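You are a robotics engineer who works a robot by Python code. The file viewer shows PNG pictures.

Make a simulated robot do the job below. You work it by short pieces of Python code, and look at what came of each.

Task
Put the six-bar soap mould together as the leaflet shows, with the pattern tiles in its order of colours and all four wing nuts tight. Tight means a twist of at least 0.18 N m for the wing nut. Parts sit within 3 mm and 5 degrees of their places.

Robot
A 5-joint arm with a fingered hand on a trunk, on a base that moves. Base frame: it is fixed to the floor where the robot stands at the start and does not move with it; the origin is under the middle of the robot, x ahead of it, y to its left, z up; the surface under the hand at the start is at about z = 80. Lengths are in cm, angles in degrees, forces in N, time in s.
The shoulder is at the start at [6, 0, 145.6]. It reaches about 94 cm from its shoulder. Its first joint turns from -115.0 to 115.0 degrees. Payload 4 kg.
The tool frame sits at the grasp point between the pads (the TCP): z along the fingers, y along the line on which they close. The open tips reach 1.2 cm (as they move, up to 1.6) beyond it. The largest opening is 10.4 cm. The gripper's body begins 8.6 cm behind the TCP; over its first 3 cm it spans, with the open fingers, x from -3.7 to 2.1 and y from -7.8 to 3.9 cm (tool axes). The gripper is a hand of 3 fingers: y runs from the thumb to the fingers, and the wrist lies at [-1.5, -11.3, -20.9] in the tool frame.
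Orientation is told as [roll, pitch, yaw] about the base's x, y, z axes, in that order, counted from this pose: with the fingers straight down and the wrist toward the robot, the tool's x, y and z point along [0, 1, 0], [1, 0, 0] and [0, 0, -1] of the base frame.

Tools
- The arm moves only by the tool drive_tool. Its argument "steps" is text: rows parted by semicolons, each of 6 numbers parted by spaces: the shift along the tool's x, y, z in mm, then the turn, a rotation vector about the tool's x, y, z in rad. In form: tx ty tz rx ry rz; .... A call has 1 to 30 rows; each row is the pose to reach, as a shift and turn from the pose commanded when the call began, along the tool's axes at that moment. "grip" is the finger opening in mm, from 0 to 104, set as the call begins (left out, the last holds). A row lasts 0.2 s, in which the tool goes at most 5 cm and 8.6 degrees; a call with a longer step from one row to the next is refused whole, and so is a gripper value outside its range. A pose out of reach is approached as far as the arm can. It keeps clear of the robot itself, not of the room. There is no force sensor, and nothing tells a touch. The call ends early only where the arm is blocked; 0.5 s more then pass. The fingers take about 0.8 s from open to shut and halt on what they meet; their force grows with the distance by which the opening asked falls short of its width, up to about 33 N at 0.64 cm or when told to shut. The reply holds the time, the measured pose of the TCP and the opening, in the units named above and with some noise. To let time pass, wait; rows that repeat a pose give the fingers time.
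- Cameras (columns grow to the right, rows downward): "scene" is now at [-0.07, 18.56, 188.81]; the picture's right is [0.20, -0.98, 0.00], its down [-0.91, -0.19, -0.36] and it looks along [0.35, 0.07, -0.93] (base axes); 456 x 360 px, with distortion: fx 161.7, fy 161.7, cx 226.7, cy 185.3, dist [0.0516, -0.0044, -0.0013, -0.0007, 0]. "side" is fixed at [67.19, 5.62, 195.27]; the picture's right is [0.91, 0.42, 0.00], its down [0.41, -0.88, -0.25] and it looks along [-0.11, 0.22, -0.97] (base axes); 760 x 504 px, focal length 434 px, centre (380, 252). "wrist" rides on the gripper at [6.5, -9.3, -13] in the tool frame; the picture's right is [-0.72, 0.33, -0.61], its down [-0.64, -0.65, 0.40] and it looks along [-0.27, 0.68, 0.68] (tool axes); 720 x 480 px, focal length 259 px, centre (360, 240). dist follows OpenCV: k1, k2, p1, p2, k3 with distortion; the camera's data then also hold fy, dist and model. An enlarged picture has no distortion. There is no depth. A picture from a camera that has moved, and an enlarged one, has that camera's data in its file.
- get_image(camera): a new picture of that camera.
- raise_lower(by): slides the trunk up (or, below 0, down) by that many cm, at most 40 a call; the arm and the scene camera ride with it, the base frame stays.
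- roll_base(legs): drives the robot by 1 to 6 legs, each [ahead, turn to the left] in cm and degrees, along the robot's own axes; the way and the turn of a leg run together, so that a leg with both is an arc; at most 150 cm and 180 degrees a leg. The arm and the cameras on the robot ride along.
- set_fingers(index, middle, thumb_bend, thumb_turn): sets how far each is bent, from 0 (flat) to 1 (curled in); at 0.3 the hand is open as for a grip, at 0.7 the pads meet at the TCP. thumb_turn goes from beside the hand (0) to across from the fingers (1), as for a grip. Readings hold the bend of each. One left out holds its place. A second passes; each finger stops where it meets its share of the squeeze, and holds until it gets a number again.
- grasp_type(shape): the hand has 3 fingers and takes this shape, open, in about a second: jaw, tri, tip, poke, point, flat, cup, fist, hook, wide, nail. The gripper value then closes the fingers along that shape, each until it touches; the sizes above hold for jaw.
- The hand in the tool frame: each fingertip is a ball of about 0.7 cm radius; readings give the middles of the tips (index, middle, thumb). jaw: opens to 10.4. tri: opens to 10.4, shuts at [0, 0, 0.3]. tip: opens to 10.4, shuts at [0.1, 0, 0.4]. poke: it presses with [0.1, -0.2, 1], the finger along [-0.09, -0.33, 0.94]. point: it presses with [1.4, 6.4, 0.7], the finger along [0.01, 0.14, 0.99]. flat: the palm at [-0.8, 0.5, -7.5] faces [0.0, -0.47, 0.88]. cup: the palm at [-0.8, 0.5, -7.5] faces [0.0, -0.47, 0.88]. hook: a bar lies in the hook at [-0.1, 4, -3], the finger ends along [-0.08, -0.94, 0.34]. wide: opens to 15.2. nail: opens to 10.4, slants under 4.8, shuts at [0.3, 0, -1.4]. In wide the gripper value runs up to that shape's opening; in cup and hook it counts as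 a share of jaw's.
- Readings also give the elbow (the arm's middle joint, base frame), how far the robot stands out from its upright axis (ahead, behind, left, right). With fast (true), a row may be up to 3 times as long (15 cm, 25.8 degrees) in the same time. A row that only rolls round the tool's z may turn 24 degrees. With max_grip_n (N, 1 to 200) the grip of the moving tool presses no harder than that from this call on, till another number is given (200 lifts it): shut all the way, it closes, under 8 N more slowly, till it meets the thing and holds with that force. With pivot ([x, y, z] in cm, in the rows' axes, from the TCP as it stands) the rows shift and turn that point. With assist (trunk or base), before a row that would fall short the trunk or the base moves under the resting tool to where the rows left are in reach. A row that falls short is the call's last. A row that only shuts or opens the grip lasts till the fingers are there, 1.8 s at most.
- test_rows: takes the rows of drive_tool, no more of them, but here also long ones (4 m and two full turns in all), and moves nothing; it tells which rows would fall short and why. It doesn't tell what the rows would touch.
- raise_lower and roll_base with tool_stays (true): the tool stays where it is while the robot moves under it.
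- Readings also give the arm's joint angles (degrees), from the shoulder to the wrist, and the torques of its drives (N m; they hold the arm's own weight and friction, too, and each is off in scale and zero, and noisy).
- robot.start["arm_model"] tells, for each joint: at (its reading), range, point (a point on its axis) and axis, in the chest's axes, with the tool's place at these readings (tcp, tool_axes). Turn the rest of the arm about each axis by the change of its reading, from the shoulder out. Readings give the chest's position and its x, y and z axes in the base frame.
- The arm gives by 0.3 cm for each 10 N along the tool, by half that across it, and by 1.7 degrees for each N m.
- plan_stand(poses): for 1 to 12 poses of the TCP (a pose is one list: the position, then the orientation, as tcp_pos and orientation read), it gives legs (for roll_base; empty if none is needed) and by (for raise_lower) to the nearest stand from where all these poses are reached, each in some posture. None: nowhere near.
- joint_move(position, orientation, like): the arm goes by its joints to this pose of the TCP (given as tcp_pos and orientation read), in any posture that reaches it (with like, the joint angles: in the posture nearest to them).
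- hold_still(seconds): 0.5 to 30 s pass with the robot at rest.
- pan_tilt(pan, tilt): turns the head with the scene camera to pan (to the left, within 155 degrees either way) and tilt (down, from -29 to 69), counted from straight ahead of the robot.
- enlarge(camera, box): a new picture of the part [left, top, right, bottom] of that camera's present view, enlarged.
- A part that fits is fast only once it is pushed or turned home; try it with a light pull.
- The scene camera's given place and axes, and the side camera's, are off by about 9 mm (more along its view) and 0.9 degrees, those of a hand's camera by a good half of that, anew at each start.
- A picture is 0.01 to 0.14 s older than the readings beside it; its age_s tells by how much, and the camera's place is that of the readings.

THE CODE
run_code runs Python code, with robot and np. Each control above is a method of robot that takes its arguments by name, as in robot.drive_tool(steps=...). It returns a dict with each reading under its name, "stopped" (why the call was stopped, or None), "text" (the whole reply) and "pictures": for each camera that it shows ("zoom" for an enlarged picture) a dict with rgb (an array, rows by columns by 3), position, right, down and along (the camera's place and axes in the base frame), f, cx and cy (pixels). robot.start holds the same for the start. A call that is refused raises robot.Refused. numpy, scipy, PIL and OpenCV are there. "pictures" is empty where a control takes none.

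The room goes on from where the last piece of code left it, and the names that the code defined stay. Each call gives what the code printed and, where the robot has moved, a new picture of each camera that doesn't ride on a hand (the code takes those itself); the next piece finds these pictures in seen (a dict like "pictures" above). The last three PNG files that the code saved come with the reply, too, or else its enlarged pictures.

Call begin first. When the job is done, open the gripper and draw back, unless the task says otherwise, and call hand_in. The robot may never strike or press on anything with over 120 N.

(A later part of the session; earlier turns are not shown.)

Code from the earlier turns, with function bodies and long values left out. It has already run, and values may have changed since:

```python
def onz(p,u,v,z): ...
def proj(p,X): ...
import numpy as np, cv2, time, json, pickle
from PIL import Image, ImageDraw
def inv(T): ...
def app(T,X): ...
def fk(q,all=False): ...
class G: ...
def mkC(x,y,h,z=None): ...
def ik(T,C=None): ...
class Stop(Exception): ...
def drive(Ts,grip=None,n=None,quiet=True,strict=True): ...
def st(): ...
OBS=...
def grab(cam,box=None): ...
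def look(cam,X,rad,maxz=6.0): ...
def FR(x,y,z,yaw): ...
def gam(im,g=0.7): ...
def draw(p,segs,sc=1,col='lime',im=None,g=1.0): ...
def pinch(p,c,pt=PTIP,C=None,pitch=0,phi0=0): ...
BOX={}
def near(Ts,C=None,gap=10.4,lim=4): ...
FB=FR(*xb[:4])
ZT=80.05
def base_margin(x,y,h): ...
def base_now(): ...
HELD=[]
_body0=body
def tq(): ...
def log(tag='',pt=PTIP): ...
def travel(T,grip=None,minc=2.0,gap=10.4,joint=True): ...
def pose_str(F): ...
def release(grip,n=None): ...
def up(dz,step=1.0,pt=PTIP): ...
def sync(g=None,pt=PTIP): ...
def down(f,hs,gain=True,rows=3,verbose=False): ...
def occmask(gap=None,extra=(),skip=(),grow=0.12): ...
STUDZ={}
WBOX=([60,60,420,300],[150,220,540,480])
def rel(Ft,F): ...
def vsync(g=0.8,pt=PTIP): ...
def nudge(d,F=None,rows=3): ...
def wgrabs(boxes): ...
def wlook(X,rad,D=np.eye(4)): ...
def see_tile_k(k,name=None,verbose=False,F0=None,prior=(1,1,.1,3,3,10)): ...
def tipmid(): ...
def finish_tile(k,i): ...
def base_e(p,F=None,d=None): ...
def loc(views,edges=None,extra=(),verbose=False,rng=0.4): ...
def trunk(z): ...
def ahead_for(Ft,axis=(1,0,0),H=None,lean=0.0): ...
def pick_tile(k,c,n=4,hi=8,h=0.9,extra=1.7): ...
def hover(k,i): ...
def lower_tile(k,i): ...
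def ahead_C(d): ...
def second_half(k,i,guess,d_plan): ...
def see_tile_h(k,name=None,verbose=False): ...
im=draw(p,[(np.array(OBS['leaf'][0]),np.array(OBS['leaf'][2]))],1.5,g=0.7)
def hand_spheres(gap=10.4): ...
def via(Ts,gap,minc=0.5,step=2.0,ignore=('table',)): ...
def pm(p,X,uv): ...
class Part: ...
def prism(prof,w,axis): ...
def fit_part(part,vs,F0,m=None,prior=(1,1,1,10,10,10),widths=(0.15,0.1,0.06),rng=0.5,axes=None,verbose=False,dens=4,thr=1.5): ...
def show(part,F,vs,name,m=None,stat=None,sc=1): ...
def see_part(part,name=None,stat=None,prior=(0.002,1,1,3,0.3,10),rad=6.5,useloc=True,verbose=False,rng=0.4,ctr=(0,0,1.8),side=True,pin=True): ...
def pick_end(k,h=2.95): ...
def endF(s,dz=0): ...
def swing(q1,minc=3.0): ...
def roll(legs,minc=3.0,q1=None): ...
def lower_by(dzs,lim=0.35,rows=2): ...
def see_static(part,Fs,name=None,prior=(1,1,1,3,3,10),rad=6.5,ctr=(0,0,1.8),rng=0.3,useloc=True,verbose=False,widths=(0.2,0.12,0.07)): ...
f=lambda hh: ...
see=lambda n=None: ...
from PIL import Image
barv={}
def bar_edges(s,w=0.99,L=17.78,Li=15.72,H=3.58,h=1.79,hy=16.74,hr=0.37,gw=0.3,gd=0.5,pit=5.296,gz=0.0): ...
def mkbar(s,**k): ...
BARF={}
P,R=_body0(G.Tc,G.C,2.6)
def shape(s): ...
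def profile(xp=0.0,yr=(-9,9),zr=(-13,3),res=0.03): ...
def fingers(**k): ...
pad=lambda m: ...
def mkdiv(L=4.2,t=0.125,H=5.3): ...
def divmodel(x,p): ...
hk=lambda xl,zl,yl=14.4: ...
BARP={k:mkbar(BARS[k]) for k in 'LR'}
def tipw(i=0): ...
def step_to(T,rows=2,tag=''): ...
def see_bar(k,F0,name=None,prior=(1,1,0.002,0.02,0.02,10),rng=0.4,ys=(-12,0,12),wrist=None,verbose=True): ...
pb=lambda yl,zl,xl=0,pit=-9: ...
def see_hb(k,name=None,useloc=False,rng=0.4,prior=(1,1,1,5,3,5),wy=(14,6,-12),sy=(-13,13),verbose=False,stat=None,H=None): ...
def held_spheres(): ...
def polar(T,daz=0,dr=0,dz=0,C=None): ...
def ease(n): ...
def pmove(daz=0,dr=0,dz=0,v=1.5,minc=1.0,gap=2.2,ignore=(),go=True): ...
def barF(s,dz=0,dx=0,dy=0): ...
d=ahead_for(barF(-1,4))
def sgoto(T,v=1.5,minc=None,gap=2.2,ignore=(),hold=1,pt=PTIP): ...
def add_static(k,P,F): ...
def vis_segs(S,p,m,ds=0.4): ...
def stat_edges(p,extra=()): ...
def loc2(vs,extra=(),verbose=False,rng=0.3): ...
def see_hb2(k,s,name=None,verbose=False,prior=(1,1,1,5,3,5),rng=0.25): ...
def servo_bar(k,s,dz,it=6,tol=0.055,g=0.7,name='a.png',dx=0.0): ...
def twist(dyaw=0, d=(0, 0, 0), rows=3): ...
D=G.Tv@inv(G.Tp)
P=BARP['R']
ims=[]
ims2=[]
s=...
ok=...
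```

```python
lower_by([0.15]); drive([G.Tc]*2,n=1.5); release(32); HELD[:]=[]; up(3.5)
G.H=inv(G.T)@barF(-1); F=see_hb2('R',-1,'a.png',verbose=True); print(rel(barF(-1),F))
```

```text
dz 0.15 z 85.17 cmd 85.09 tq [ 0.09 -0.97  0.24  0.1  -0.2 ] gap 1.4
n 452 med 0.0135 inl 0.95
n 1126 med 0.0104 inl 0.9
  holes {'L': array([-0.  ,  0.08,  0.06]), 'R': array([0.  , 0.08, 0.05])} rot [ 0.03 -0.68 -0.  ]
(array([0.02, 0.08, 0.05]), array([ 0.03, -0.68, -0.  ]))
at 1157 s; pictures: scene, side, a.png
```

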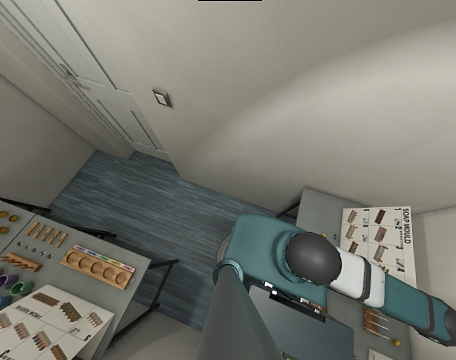

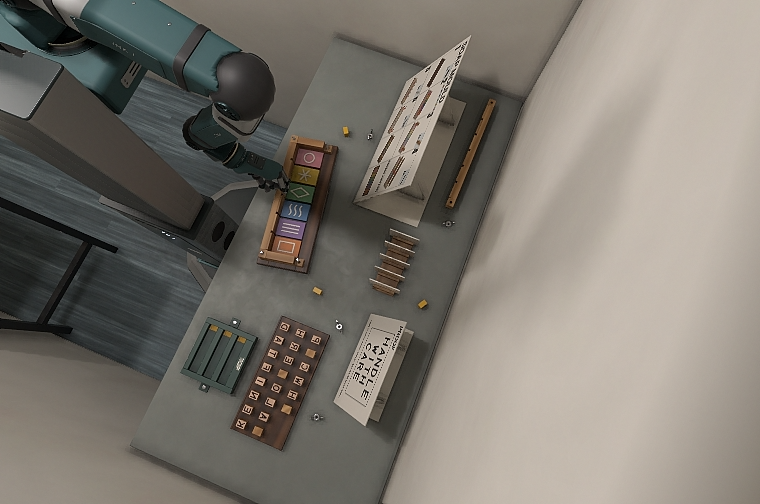

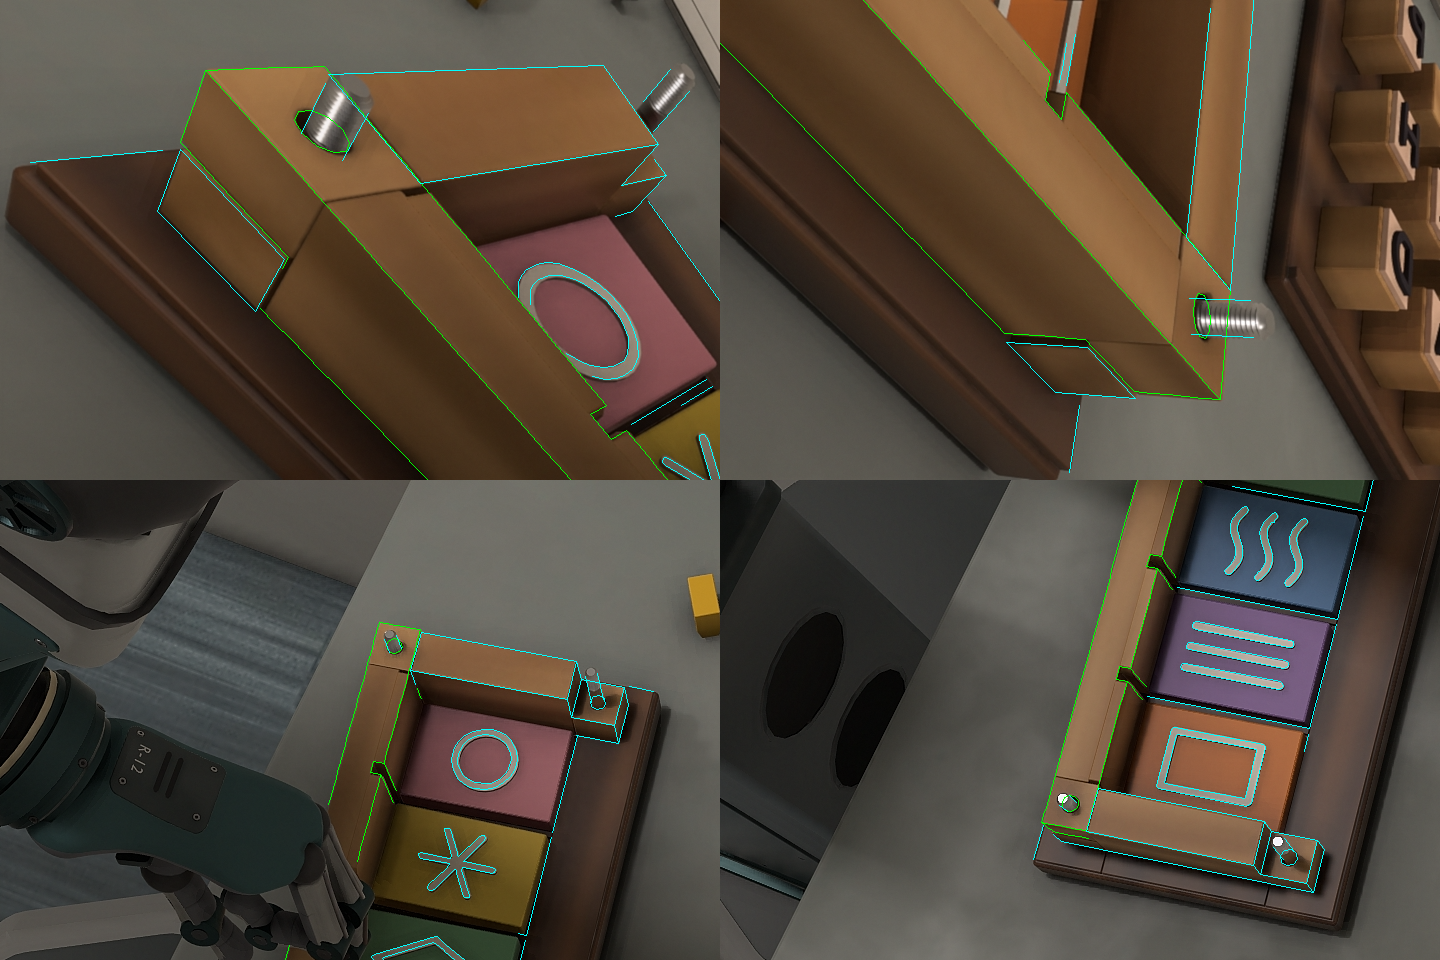

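```python
FBARN=F.copy(); add_static('barN',BARP['R'],FBARN); BOX['barN']=(FBARN,[-1,-17.8,0],[1,17.8,3.6]); STUDZ['NL']=3.8; STUDZ['NR']=3.8
pmove(dz=10,dr=5)
print('gussets',onz(barv['L'][0],183,315,ZT+0.3),onz(barv['L'][1],275,84,ZT+0.3),'foot',onz(barv['L'][0],145,480,ZT+0.3),onz(barv['L'][2],266,158,ZT+0.3))
FL_=BARF['L']; bL=BOX.pop('barL'); res=[]
for (bx,by,h) in [(-2,50,93.4),(-2,40,93.4),(4,45,45),(8,45,25),(8,45,3.4),(12,45,3.4),(12,38,3.4),(12,50,3.4),(10,48,15)]:
    best=None
    for z in (135,141,147):
        C=mkC(bx,by,h,z)
        for pit in (10,14,18,22,26,30):
            try: Ts=[pinch(app(FL_,[0,0,zz]),2.3,C=C,pitch=pit) for zz in (2.4,10,20,30)]
            except Stop: continue
            qs=[ik(T,C) for T in Ts]
            if any(q is None for q in qs[:1]): continue
            Ts=[T for T,q in zip(Ts,qs) if q is not None]
            nr=near(Ts,C=C,gap=3,lim=9); nr.pop('table',None); mn=min(nr.values())
            res.append((round(mn,1),(bx,by,h,z),pit,round(G.phi,1),np.round(qs[0]).tolist(),len(Ts),{k:v for k,v in nr.items() if v<5}))
BOX['barL']=bL
for r_ in sorted(res,key=lambda r:-r[0])[:25]: print(r_)
print()
for r_ in sorted([r for r in res if r[2]<=18],key=lambda r:-r[0])[:8]: print(r_)
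```

```text
pmove {'barN': 2.0}
gussets [59.99 51.18 80.35] [58.48 76.43 80.35] foot [61.7  43.01 80.35] [58.95 84.87 80.35]
(1.3, (8, 45, 25, 135), 26, np.float64(3.5), [5.0, 84.0, 65.0, 19.0, 18.0], 4, {'leaf': 1.4, 'back': 1.3})
(1.3, (8, 45, 3.4, 135), 26, np.float64(3.9), [-18.0, 84.0, 64.0, 20.0, 20.0], 4, {'leaf': 1.3, 'back': 1.3})
(1.3, (12, 45, 3.4, 135), 26, np.float64(4.3), [-20.0, 80.0, 76.0, 12.0, 21.0], 4, {'leaf': 1.9, 'back': 1.3})
(1.3, (12, 45, 3.4, 141), 26, np.float64(4.3), [-20.0, 90.0, 65.0, 13.0, 21.0], 4, {'leaf': 1.9, 'back': 1.3})
(1.3, (12, 45, 3.4, 147), 26, np.float64(4.3), [-20.0, 102.0, 50.0, 16.0, 21.0], 4, {'leaf': 1.7, 'back': 1.3})
(1.3, (12, 38, 3.4, 135), 26, np.float64(5.7), [-26.0, 83.0, 67.0, 17.0, 28.0], 4, {'leaf': 1.5, 'back': 1.3})
(1.3, (12, 38, 3.4, 141), 26, np.float64(5.7), [-26.0, 94.0, 55.0, 18.0, 28.0], 4, {'leaf': 1.5, 'back': 1.3})
(1.3, (12, 50, 3.4, 135), 26, np.float64(3.2), [-15.0, 79.0, 80.0, 10.0, 16.0], 4, {'leaf': 2.2, 'back': 1.3})
(1.3, (12, 50, 3.4, 141), 26, np.float64(3.2), [-15.0, 89.0, 70.0, 10.0, 16.0], 4, {'leaf': 2.2, 'back': 1.3})
(1.3, (12, 50, 3.4, 147), 26, np.float64(3.2), [-15.0, 100.0, 56.0, 12.0, 16.0], 4, {'leaf': 2.0, 'back': 1.3})
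(1.3, (10, 48, 15, 135), 26, np.float64(3.2), [-4.0, 81.0, 74.0, 14.0, 17.0], 4, {'leaf': 1.8, 'back': 1.3})
(1.3, (10, 48, 15, 141), 26, np.float64(3.2), [-4.0, 91.0, 63.0, 14.0, 17.0], 4, {'leaf': 1.8, 'back': 1.3})
(1.3, (10, 48, 15, 147), 26, np.float64(3.2), [-4.0, 103.0, 47.0, 18.0, 17.0], 4, {'leaf': 1.5, 'back': 1.3})
(1.2, (8, 45, 25, 141), 26, np.float64(3.5), [5.0, 95.0, 53.0, 21.0, 18.0], 4, {'leaf': 1.2, 'back': 1.3})
(1.2, (8, 45, 3.4, 141), 26, np.float64(3.9), [-18.0, 95.0, 52.0, 21.0, 20.0], 4, {'leaf': 1.2, 'back': 1.3})
(1.0, (12, 38, 3.4, 147), 26, np.float64(5.7), [-26.0, 109.0, 35.0, 24.0, 28.0], 4, {'leaf': 1.0, 'back': 1.3})
(1.0, (12, 50, 3.4, 141), 22, np.float64(4.4), [-15.0, 88.0, 74.0, 3.0, 17.0], 4, {'leaf': 1.0, 'back': 1.7})
(0.9, (12, 50, 3.4, 135), 22, np.float64(4.4), [-15.0, 78.0, 84.0, 3.0, 17.0], 4, {'leaf': 0.9, 'back': 1.7})
(0.8, (8, 45, 25, 135), 30, np.float64(2.2), [5.0, 86.0, 59.0, 27.0, 17.0], 4, {'leaf': 2.6, 'back': 0.8})
(0.8, (8, 45, 25, 141), 30, np.float64(2.2), [5.0, 98.0, 45.0, 30.0, 17.0], 4, {'leaf': 2.2, 'back': 0.8})
(0.8, (8, 45, 3.4, 135), 30, np.float64(2.5), [-18.0, 87.0, 58.0, 28.0, 20.0], 4, {'leaf': 2.5, 'back': 0.8})
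(0.8, (8, 45, 3.4, 141), 30, np.float64(2.5), [-18.0, 99.0, 44.0, 30.0, 20.0], 4, {'leaf': 2.1, 'back': 0.8})
(0.8, (12, 45, 3.4, 135), 30, np.float64(2.7), [-20.0, 82.0, 71.0, 20.0, 21.0], 4, {'leaf': 3.2, 'back': 0.8})
(0.8, (12, 45, 3.4, 141), 30, np.float64(2.7), [-20.0, 92.0, 59.0, 21.0, 21.0], 4, {'leaf': 3.1, 'back': 0.8})
(0.8, (12, 45, 3.4, 147), 30, np.float64(2.7), [-20.0, 105.0, 42.0, 25.0, 21.0], 4, {'leaf': 2.8, 'back': 0.8})

(-0.3, (12, 50, 3.4, 135), 18, np.float64(5.7), [-15.0, 77.0, 88.0, -4.0, 17.0], 4, {'leaf': -0.3, 'back': 2.2})
(-0.3, (12, 50, 3.4, 141), 18, np.float64(5.7), [-15.0, 87.0, 78.0, -5.0, 17.0], 4, {'leaf': -0.3, 'back': 2.2})
(-0.4, (12, 50, 3.4, 147), 18, np.float64(5.7), [-15.0, 98.0, 66.0, -3.0, 17.0], 4, {'leaf': -0.4, 'back': 2.2})
(-0.6, (12, 45, 3.4, 135), 18, np.float64(7.6), [-20.0, 78.0, 84.0, -2.0, 22.0], 4, {'leaf': -0.6, 'back': 2.2})
(-0.6, (12, 45, 3.4, 141), 18, np.float64(7.6), [-20.0, 88.0, 74.0, -3.0, 22.0], 4, {'leaf': -0.6, 'back': 2.2})
(-0.6, (10, 48, 15, 135), 18, np.float64(5.7), [-4.0, 78.0, 82.0, -1.0, 17.0], 4, {'leaf': -0.6, 'back': 2.2})
(-0.6, (10, 48, 15, 141), 18, np.float64(5.7), [-4.0, 89.0, 72.0, -1.0, 17.0], 4, {'leaf': -0.6, 'back': 2.2})
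(-0.7, (12, 45, 3.4, 147), 18, np.float64(7.6), [-20.0, 99.0, 61.0, -1.0, 22.0], 4, {'leaf': -0.7, 'back': 2.2})
at 1160 s; pictures: scene, side
```

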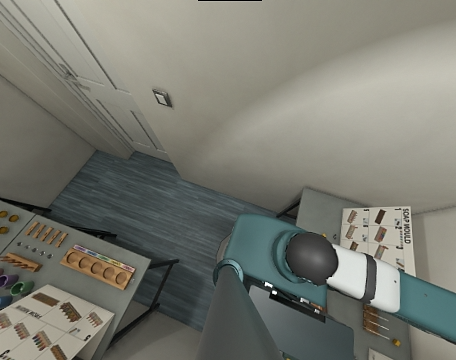

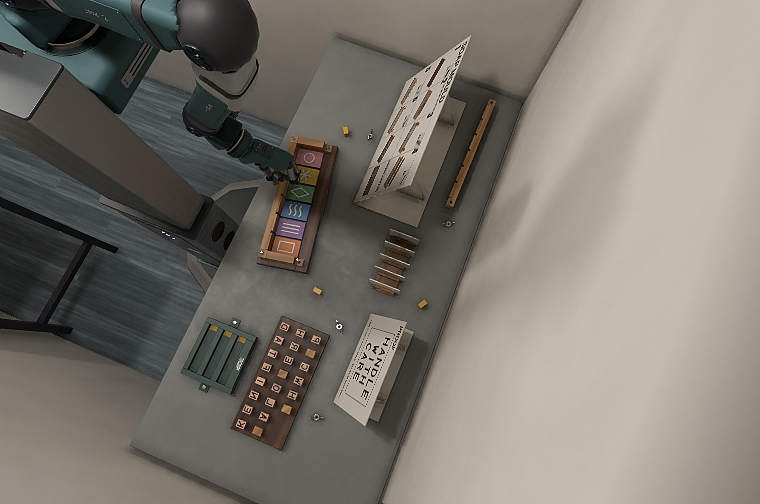

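```python
drive([G.Tc],grip=34,n=20); pmove(dz=6); st()
roll([[19.5,0]]); 
roll([[0,-45]]); print(base_margin(*base_now()))
```

```text
pmove {}
tcp [ 29.28  33.81 104.65] ori [-14.2  -5.5  16.7] err [-0.1  -0.14  0.06] [ 0.14  0.42 -0.28] gap 3.51 q [ 93.2  65.4 145.3 -75.3 -20.5] cz 145.77
legs [[19.5, 0.0]] margins {'right': 31.6, 'left': 7.0, 'table': 4.0, 't2': 27.5, 'leg': 8.0} q1 93 arm {}
base [-3.09 47.58 93.7 ]
legs [[0, -45]] margins {'right': 52.1, 'left': 6.0, 'table': 4.4, 't2': 36.1, 'leg': 7.2} q1 93 arm {}
base [-2.8  47.49 48.  ]
{'right': np.float64(51.972467274112304), 'left': np.float64(6.127532725887697), 'table': np.float64(8.199545621629433), 't2': np.float64(36.23727638830246), 'leg': np.float64(7.132195547763374)}
at 1168 s; pictures: scene, side
```

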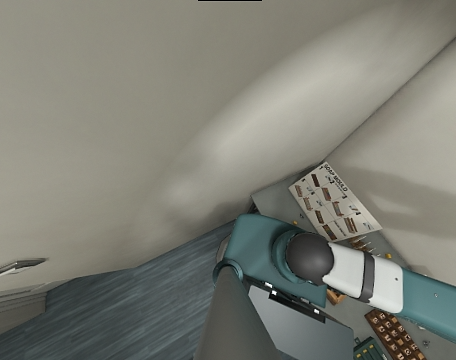

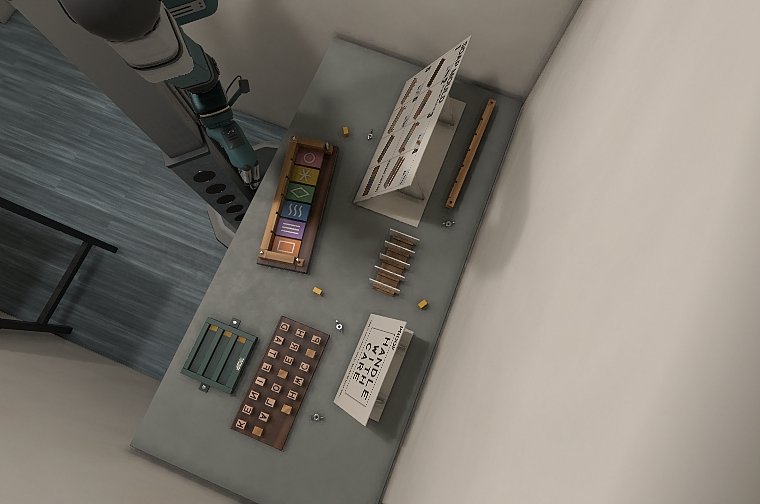

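```python
roll([[0,-47]],q1=60); x,y,h=base_now(); print(base_margin(x,y,h))
roll([[8,0]]); print(base_margin(*base_now()), G.r['stands out'])
```

```text
legs [[0, -47]] margins {'right': 52.0, 'left': 6.1, 'table': 8.2, 't2': 36.2, 'leg': 7.1} q1 60 arm {}
base [-2.89 47.05  1.7 ]
{'right': np.float64(51.53857932344769), 'left': np.float64(6.561420676552316), 'table': np.float64(17.394053930801693), 't2': np.float64(35.90476062125511), 'leg': np.float64(7.5701191326536446)}
legs [[8, 0]] margins {'right': 51.3, 'left': 6.6, 'table': 9.4, 't2': 35.9, 'leg': 4.7} q1 60 arm {}
base [ 5.27 47.56  1.8 ]
{'right': np.float64(51.56374162730896), 'left': np.float64(6.536258372691037), 'table': np.float64(9.241722856800843), 't2': np.float64(42.92206598917694), 'leg': np.float64(4.441282496286632)} [29.6, 28.6, 32.6, 36.3]
at 1175 s; pictures: scene, side
```

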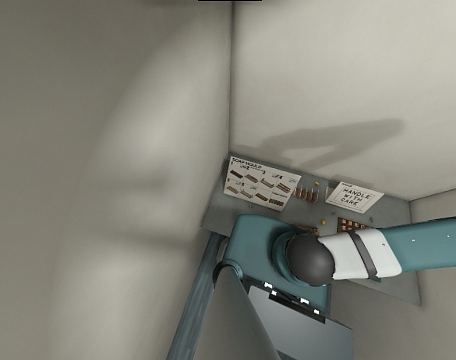

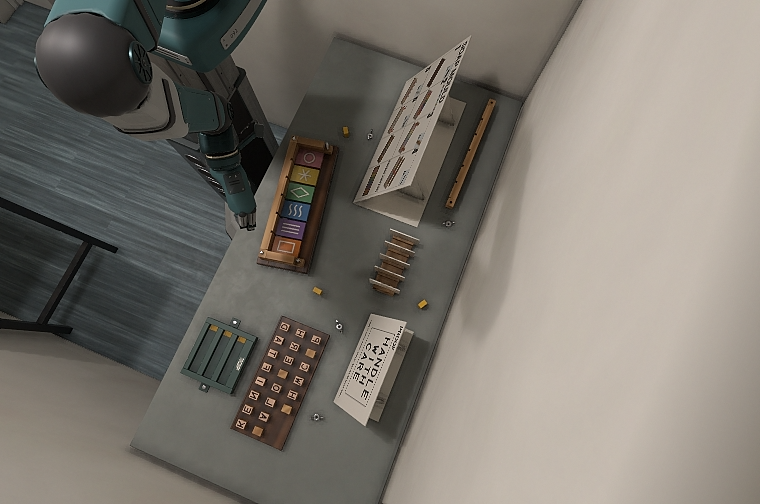

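```python
p=grab('side',[130,0,370,200])
x,y,h=base_now(); Fb=FR(x,y,0,h); S=[]
for z in (35,80,110): S+=[(app(Fb,[a,b,z]),app(Fb,[c,d,z])) for a,b,c,d in ((0,-13,0,13),(0,-13,-20,-13))]
draw(p,S,sc=2,g=0.7).save('a.png')
```

```text
at 1175 s; pictures: a.png
```

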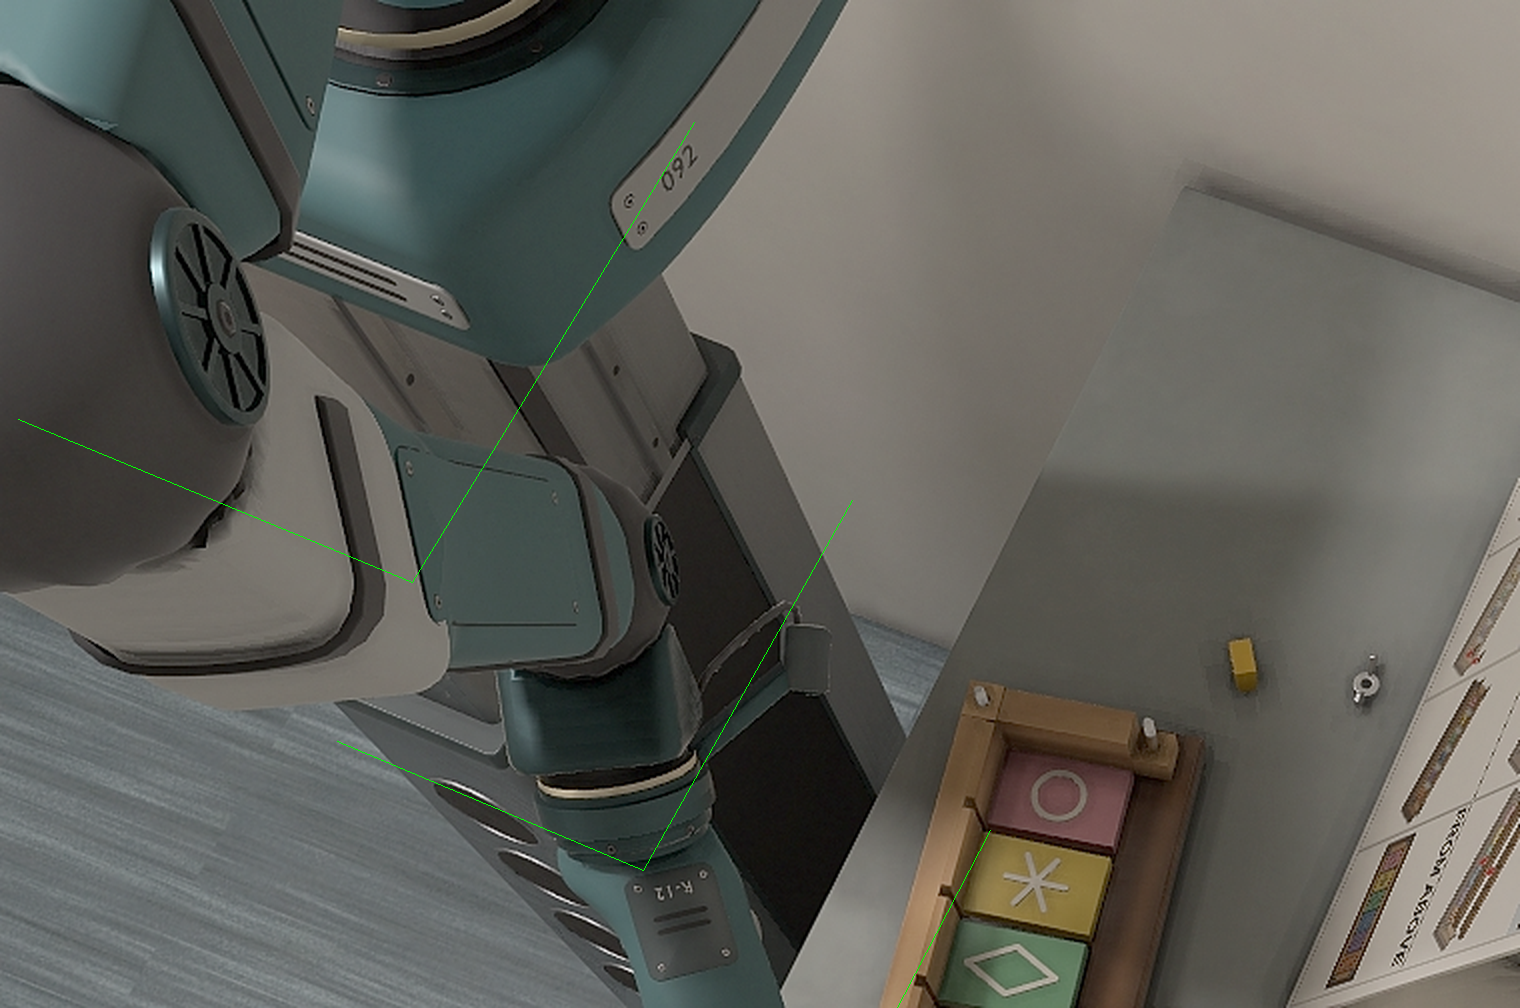

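```python
roll([[7,0]]); print(base_margin(*base_now()))
pl=lambda zl,yl=0,xl=0,pit=24.5: pinch(app(FL_,[xl,yl,zl]),2.3,pitch=pit)
bL=BOX.pop('barL'); 
for pit in (22,24.5,27):
  for zl in (34,20,10,5,1.8):
    T=pl(zl,pit=pit); q=ik(T); print(pit,zl,None if q is None else np.round(q),round(G.phi,1),near([T],gap=3.2,lim=5))
BOX['barL']=bL
```

```text
legs [[7, 0]] margins {'right': 51.4, 'left': 6.5, 'table': 2.2, 't2': 42.9, 'leg': 3.2} q1 60 arm {}
base [11.96 47.77  1.7 ]
{'right': np.float64(51.376612351949774), 'left': np.float64(6.723387648050235), 'table': np.float64(2.5274918971590843), 't2': np.float64(48.7241789573673), 'leg': np.float64(3.267291340702485)}
22 34 [-19.  47. 101.  16.  19.] 5.2 {'back': 1.7}
22 20 [-19.  67.  91.   6.  19.] 5.2 {'back': 1.7}
22 10 [-19.  83.  78.   3.  19.] 5.2 {'leaf': 4.0, 'back': 1.7}
22 5 [-19.  92.  68.   4.  19.] 5.2 {'leaf': 2.1, 'back': 1.7, 'table': 3.4}
22 1.8 [-19.  98.  61.   5.  19.] 5.2 {'leaf': 0.4, 'back': 1.7, 'table': 0.2}
24.5 34 [-19.  48.  99.  20.  19.] 4.3 {'back': 1.4}
24.5 20 [-19.  68.  89.  10.  19.] 4.3 {'back': 1.4}
24.5 10 [-19.  84.  75.   8.  19.] 4.3 {'leaf': 4.8, 'back': 1.4}
24.5 5 [-19.  93.  66.   8.  19.] 4.3 {'leaf': 3.1, 'back': 1.4, 'table': 3.3}
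24.5 1.8 [-19.  99.  58.  10.  19.] 4.3 {'leaf': 1.2, 'back': 1.4, 'table': 0.1}
27 34 [-19.  49.  96.  24.  19.] 3.4 {'back': 1.2}
27 20 [-19.  69.  86.  14.  19.] 3.4 {'back': 1.1}
27 10 [-19.  85.  72.  12.  19.] 3.4 {'back': 1.1}
27 5 [-19.  94.  62.  13.  19.] 3.4 {'leaf': 3.9, 'back': 1.1, 'table': 3.2}
27 1.8 [-19. 100.  54.  15.  19.] 3.4 {'leaf': 1.9, 'back': 1.1, 'table': 0.0}
at 1177 s; pictures: scene, side
```

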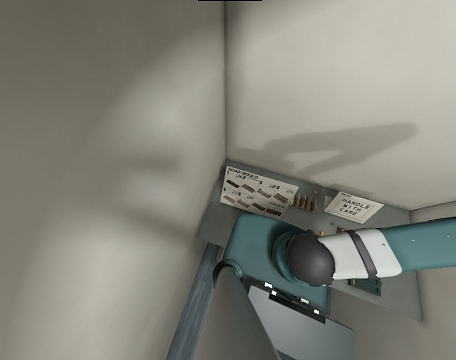

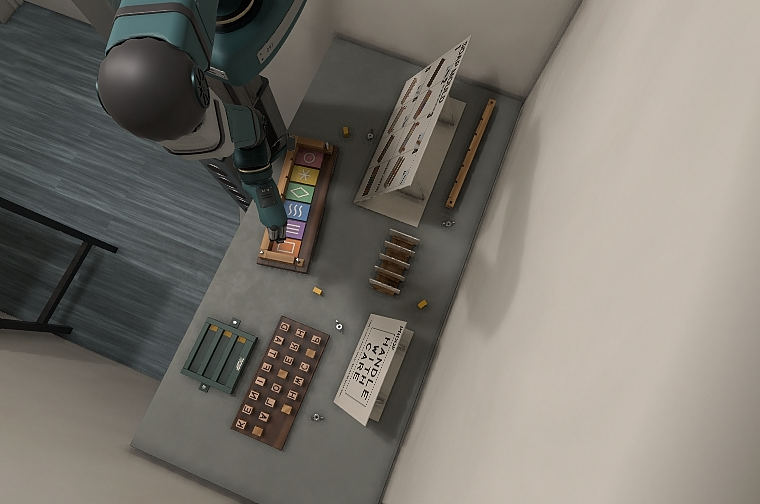

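```python
qh=ik(pl(36,xl=-3)); q1=qh.copy(); q1[0]=45
travel(G.C@fk(q1),gap=3.2); travel(G.C@fk(qh),gap=3.2); st()
via([pl(28,xl=-1),pl(11)],gap=3.2,minc=1.0); sync(); st()
vs=wgrabs(WBOX[:1]); s=look('side',app(FL_,[-3,-3,15]),16)
lf=[np.array(v,float) for v in OBS['leaf']]; top=[(lf[2],lf[2]+lf[1]-lf[0]),(lf[0],lf[2])]
P,R=_body0(G.T,G.C,3.2)
im=draw(s,top,sc=2,g=0.8)
from PIL import ImageDraw
d=ImageDraw.Draw(im)
for p_,r_ in zip(P,R):
    if r_>2.5:
        u,v=proj(s,p_)*2; rr=2*s['f']*r_/((p_-s['position'])@np.array(s['along'])); d.ellipse([u-rr,v-rr,u+rr,v+rr],outline='yellow')
im.save('a.png')
```

```text
Traceback (most recent call last):
  File "code149", line 2, in <module>
    travel(G.C@fk(q1),gap=3.2); travel(G.C@fk(qh),gap=3.2); st()
                                ~~~~~~^^^^^^^^^^^^^^^^^^^^
Stop: travel too tight {'back': 1.8}
at 1180 s; pictures: scene, side
```

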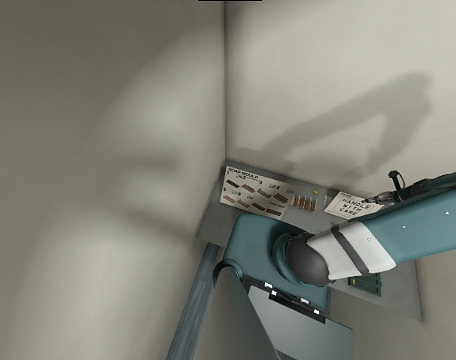

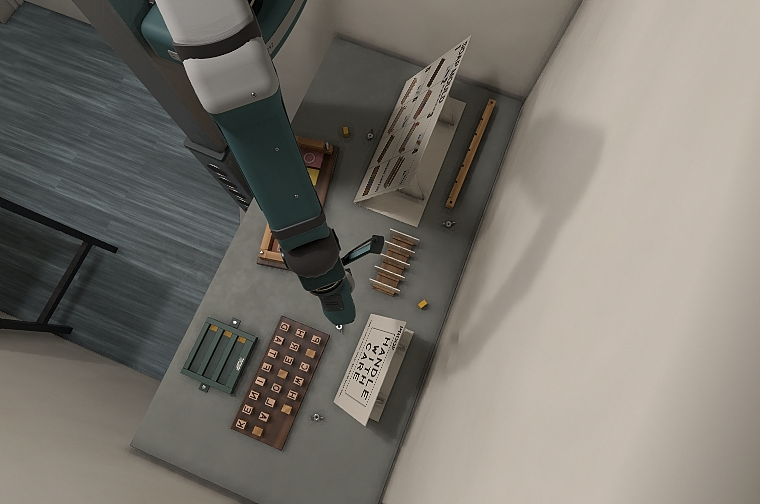

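```python
qh=ik(pl(35,xl=-7)); q1=qh.copy(); q1[0]=45
travel(G.C@fk(q1),gap=3.2); travel(G.C@fk(qh),gap=3.2); st()
via([pl(33,xl=-1.5),pl(20,xl=-0.7),pl(11)],gap=3.2,minc=1.0); sync(); st()
def slotpic(name='a.png'):
    s=look('side',app(FL_,[-3,-3,15]),16)
    lf=[np.array(v,float) for v in OBS['leaf']]; top=[(lf[2],lf[2]+lf[1]-lf[0]),(lf[0],lf[2])]
    P,R=_body0(G.T,G.C,3.2); im=draw(s,top,sc=2,g=0.8); d=ImageDraw.Draw(im)
    for p_,r_ in zip(P,R):
        if 2.5<r_<6.4:
            u,v=proj(s,p_)*2; rr=2*s['f']*r_/((p_-s['position'])@np.array(s['along'])); d.ellipse([u-rr,v-rr,u+rr,v+rr],outline='yellow')
    im.save(name)
from PIL import ImageDraw
slotpic()
```

```text
tcp [ 59.51  68.81 115.26] ori [ 5.4 24.7  4.5] err [-0.18 -0.08 -0.07] [-0.06  0.29 -0.03] gap 3.51 q [-21.8  40.1 114.3  12.4  22. ] cz 145.84
via {'back': 1.4}
tcp [66.68 69.16 91.28] ori [ 4.6 24.6  4.2] err [-0.01 -0.01 -0.03] [-0.07  0.08 -0.  ] gap 3.51 q [-19.1  82.2  76.8   8.   19.1] cz 145.84
at 1189 s; pictures: scene, side, a.png
```

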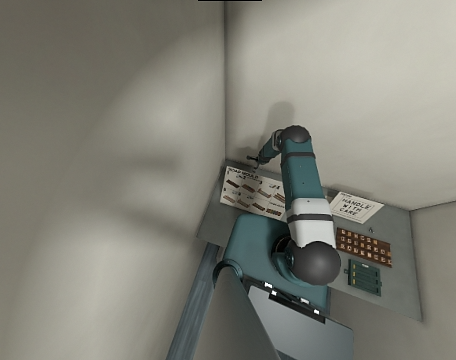

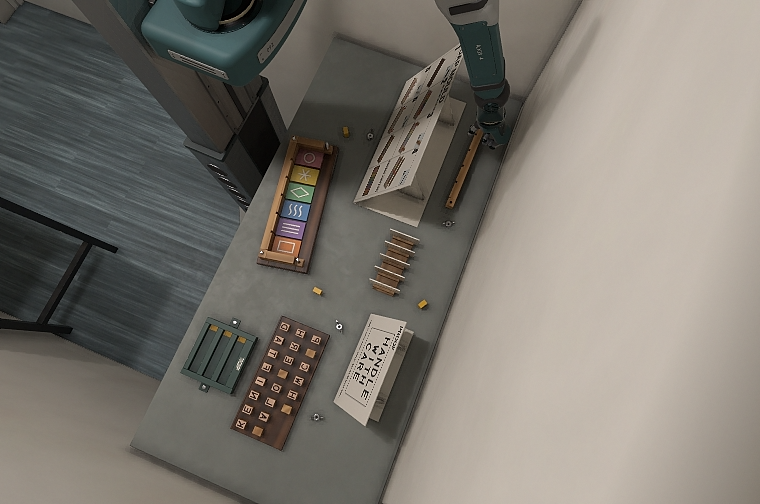

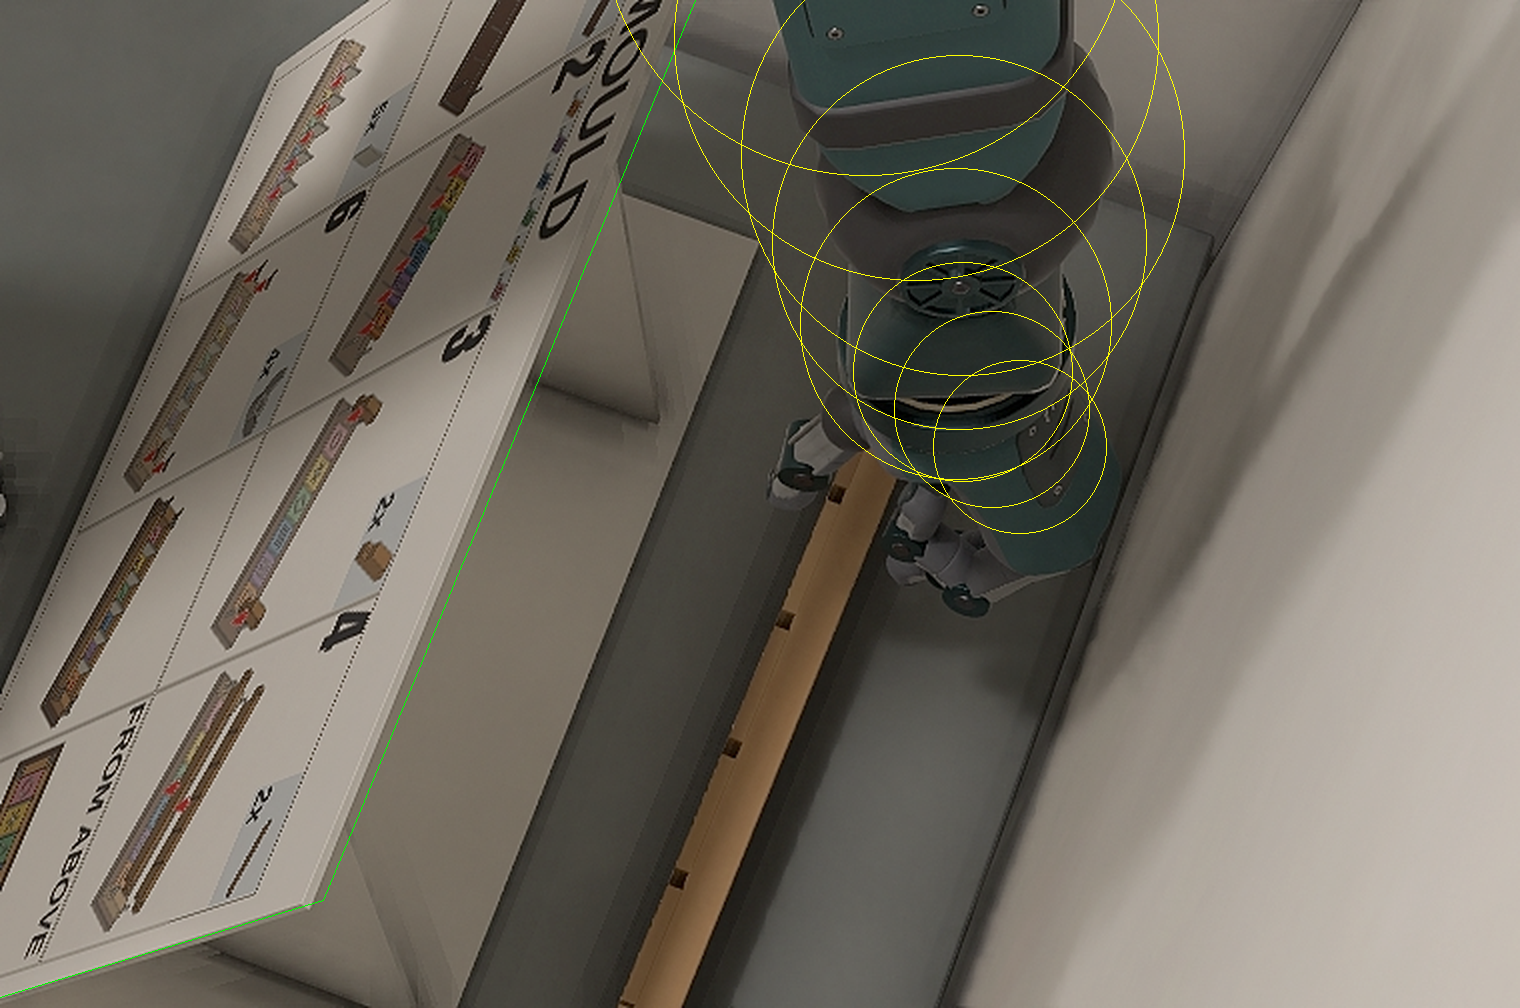

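```python
bL=BOX.pop('barL',None)
pl=lambda zl,yl=0,xl=0,pit=20: pinch(app(FL_,[xl,yl,zl]),2.3,pitch=pit)
drive([G.Tc],grip=32,n=20); sgoto(pl(8)); sync(); sgoto(pl(5.4),v=1.0,hold=2); log()
slotpic('b.png')
vs=wgrabs(WBOX[:1]); ws=[wlook(app(FL_,[0,y,2]),6) for y in (14,4,-12)]
Fw=fit_part(BARP['L'],ws,FL_,occmask(),prior=(1,1,0.002,0.02,0.02,1),rng=0.3,verbose=True); print(rel(FL_,Fw))
print('tips in bar',np.round(app(inv(Fw)@G.Tp,np.array(G.r['fingertips'])),2))
show(BARP['L'],Fw,ws[::2],'a.png',occmask())
```

```text
pt [66.73 69.   85.43] err [ 0.18 -0.21  0.01] [ 0.01  0.11 -0.05] gap 3.06 tq [ -1.3  -15.47  -2.33  -0.31   0.02] tips [ 0.02  2.37  0.41 -0.92 -0.38 -4.64  0.   -2.47  0.26]
n 802 med 0.006 inl 0.9
(array([-0.05,  0.08,  0.  ]), array([-0.03,  0.03, -0.01]))
tips in bar [[ 2.28 -0.03  4.57]
 [ 1.43 -1.55 10.13]
 [-2.22 -0.24  6.36]]
at 1193 s; pictures: scene, side, b.png, a.png
```

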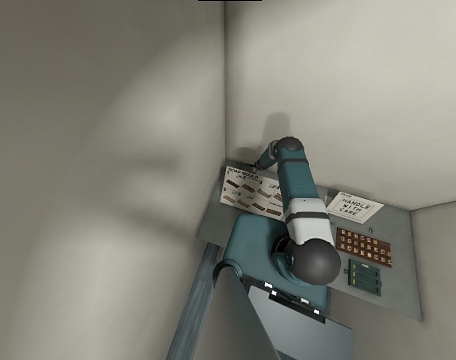

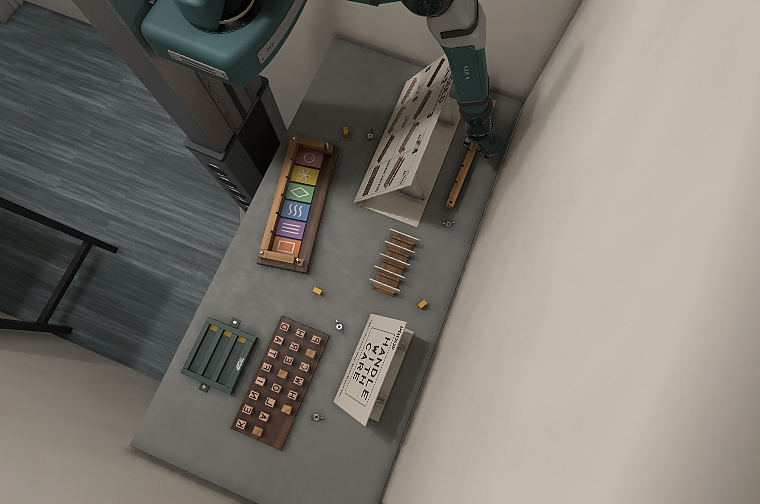

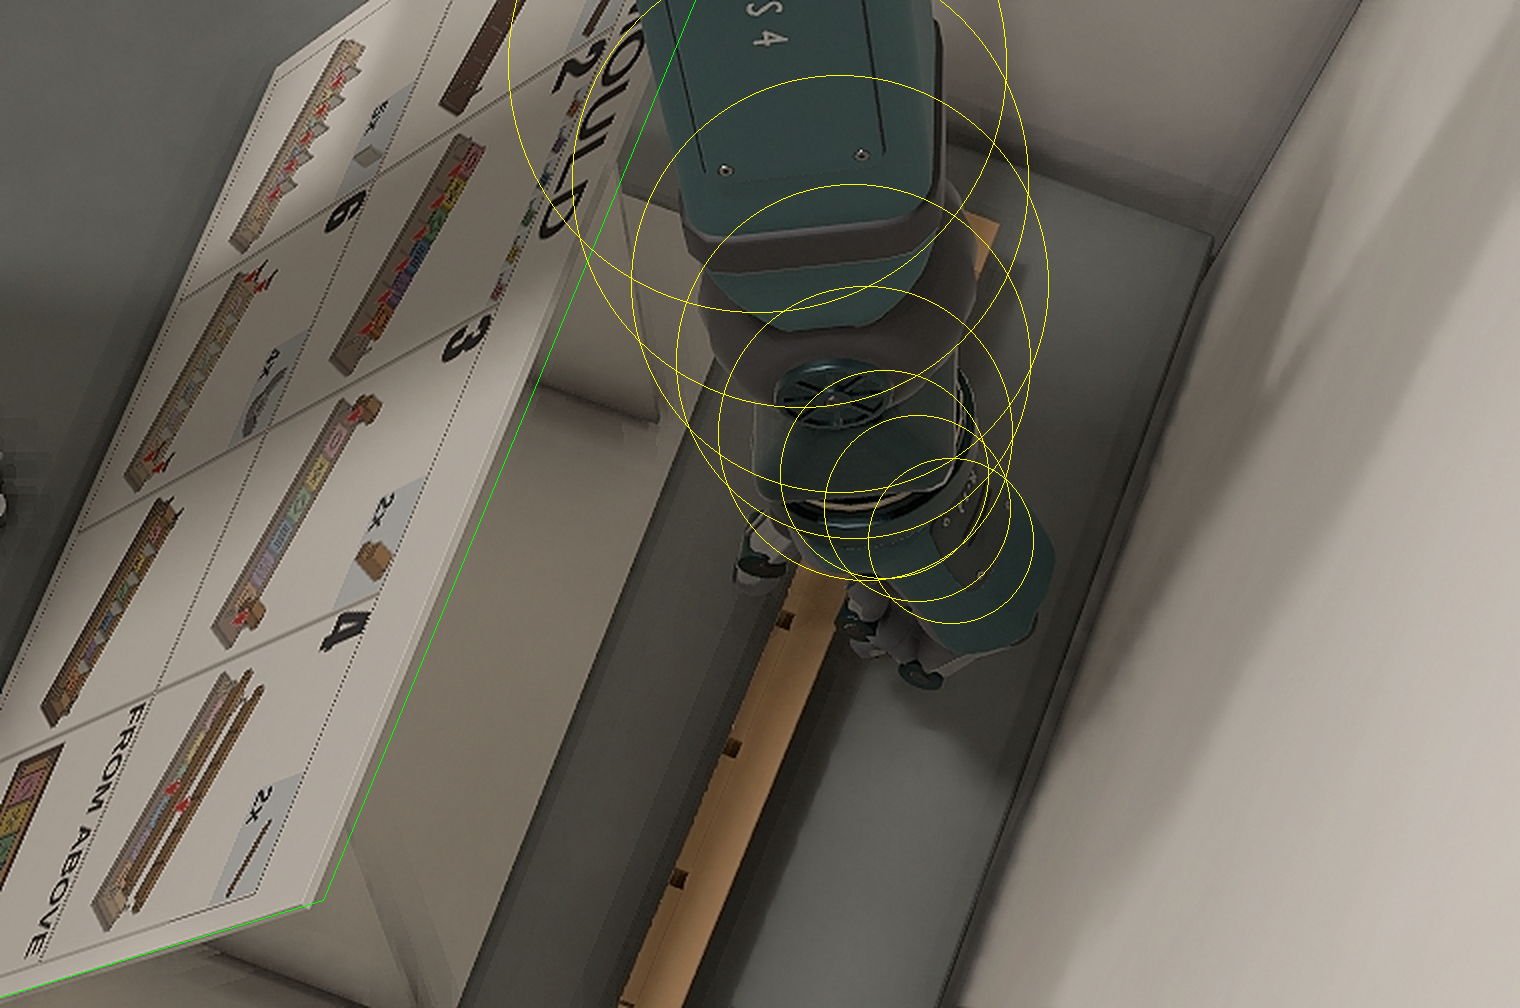

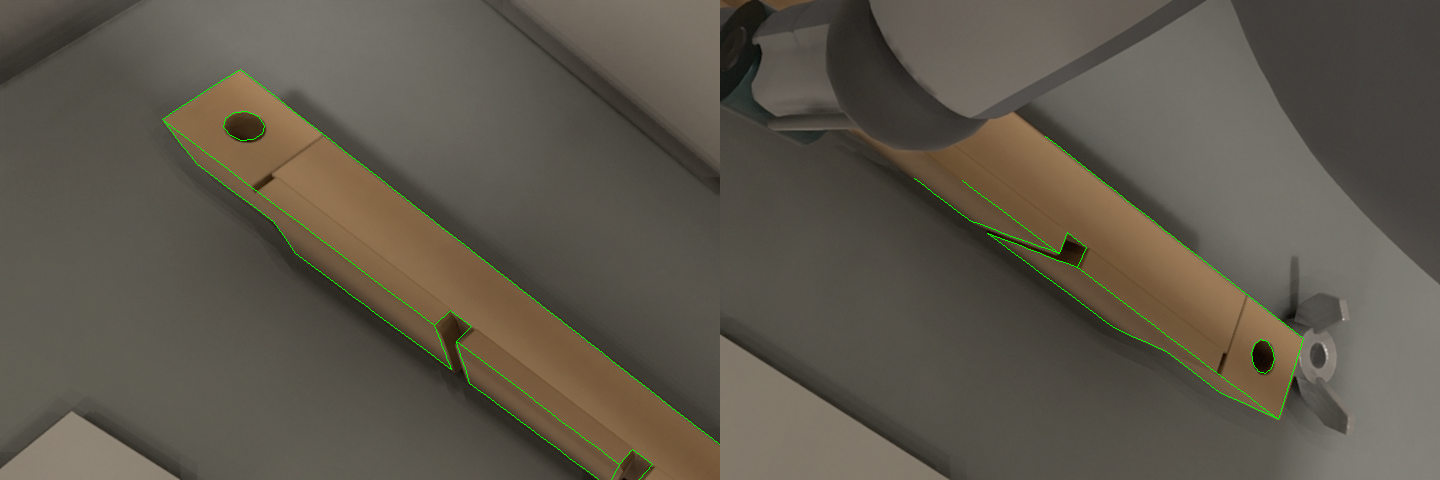

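```python
FL1=Fw.copy(); pl=lambda zl,yl=0,xl=0,pit=20: pinch(app(FL1,[xl,yl,zl]),2.3,pitch=pit)
vs=wgrabs(WBOX[:1]); G.Tv=G.Tp; vsync(0.7)
down(pl,[4.3,3.3,2.6,2.05],gain=False); log('at')
vs=wgrabs(WBOX[:1]); ws=[wlook(app(FL_,[0,y,2]),6) for y in (14,4,-12)]
Fw=fit_part(BARP['L'],ws,FL_,occmask(),prior=(1,1,0.002,0.02,0.02,1),rng=0.3,verbose=True)
tb=app(inv(Fw)@G.Tp,np.array(G.r['fingertips'])); print('tips in bar',np.round(tb,2))
c=(tb[0]+tb[2])/2
if abs(c[1])>0.08 or abs(c[0])>0.12: nudge([-c[0]*0.9,-c[1]*0.9,0],F=FL_)
slotpic('b.png')
```

```text
at pt [66.37 69.27 81.94] err [-0.12 -0.02 -0.13] [ 0.1  -0.18  0.02] gap 3.06 tq [ -2.1  -14.74  -2.91  -0.33   0.08] tips [ 0.02  2.37  0.41 -0.92 -0.38 -4.64  0.   -2.47  0.26]
n 776 med 0.0065 inl 0.9
tips in bar [[ 2.17  0.08  1.11]
 [ 1.3  -1.46  6.66]
 [-2.33 -0.13  2.87]]
at 1196 s; pictures: scene, side, b.png
```

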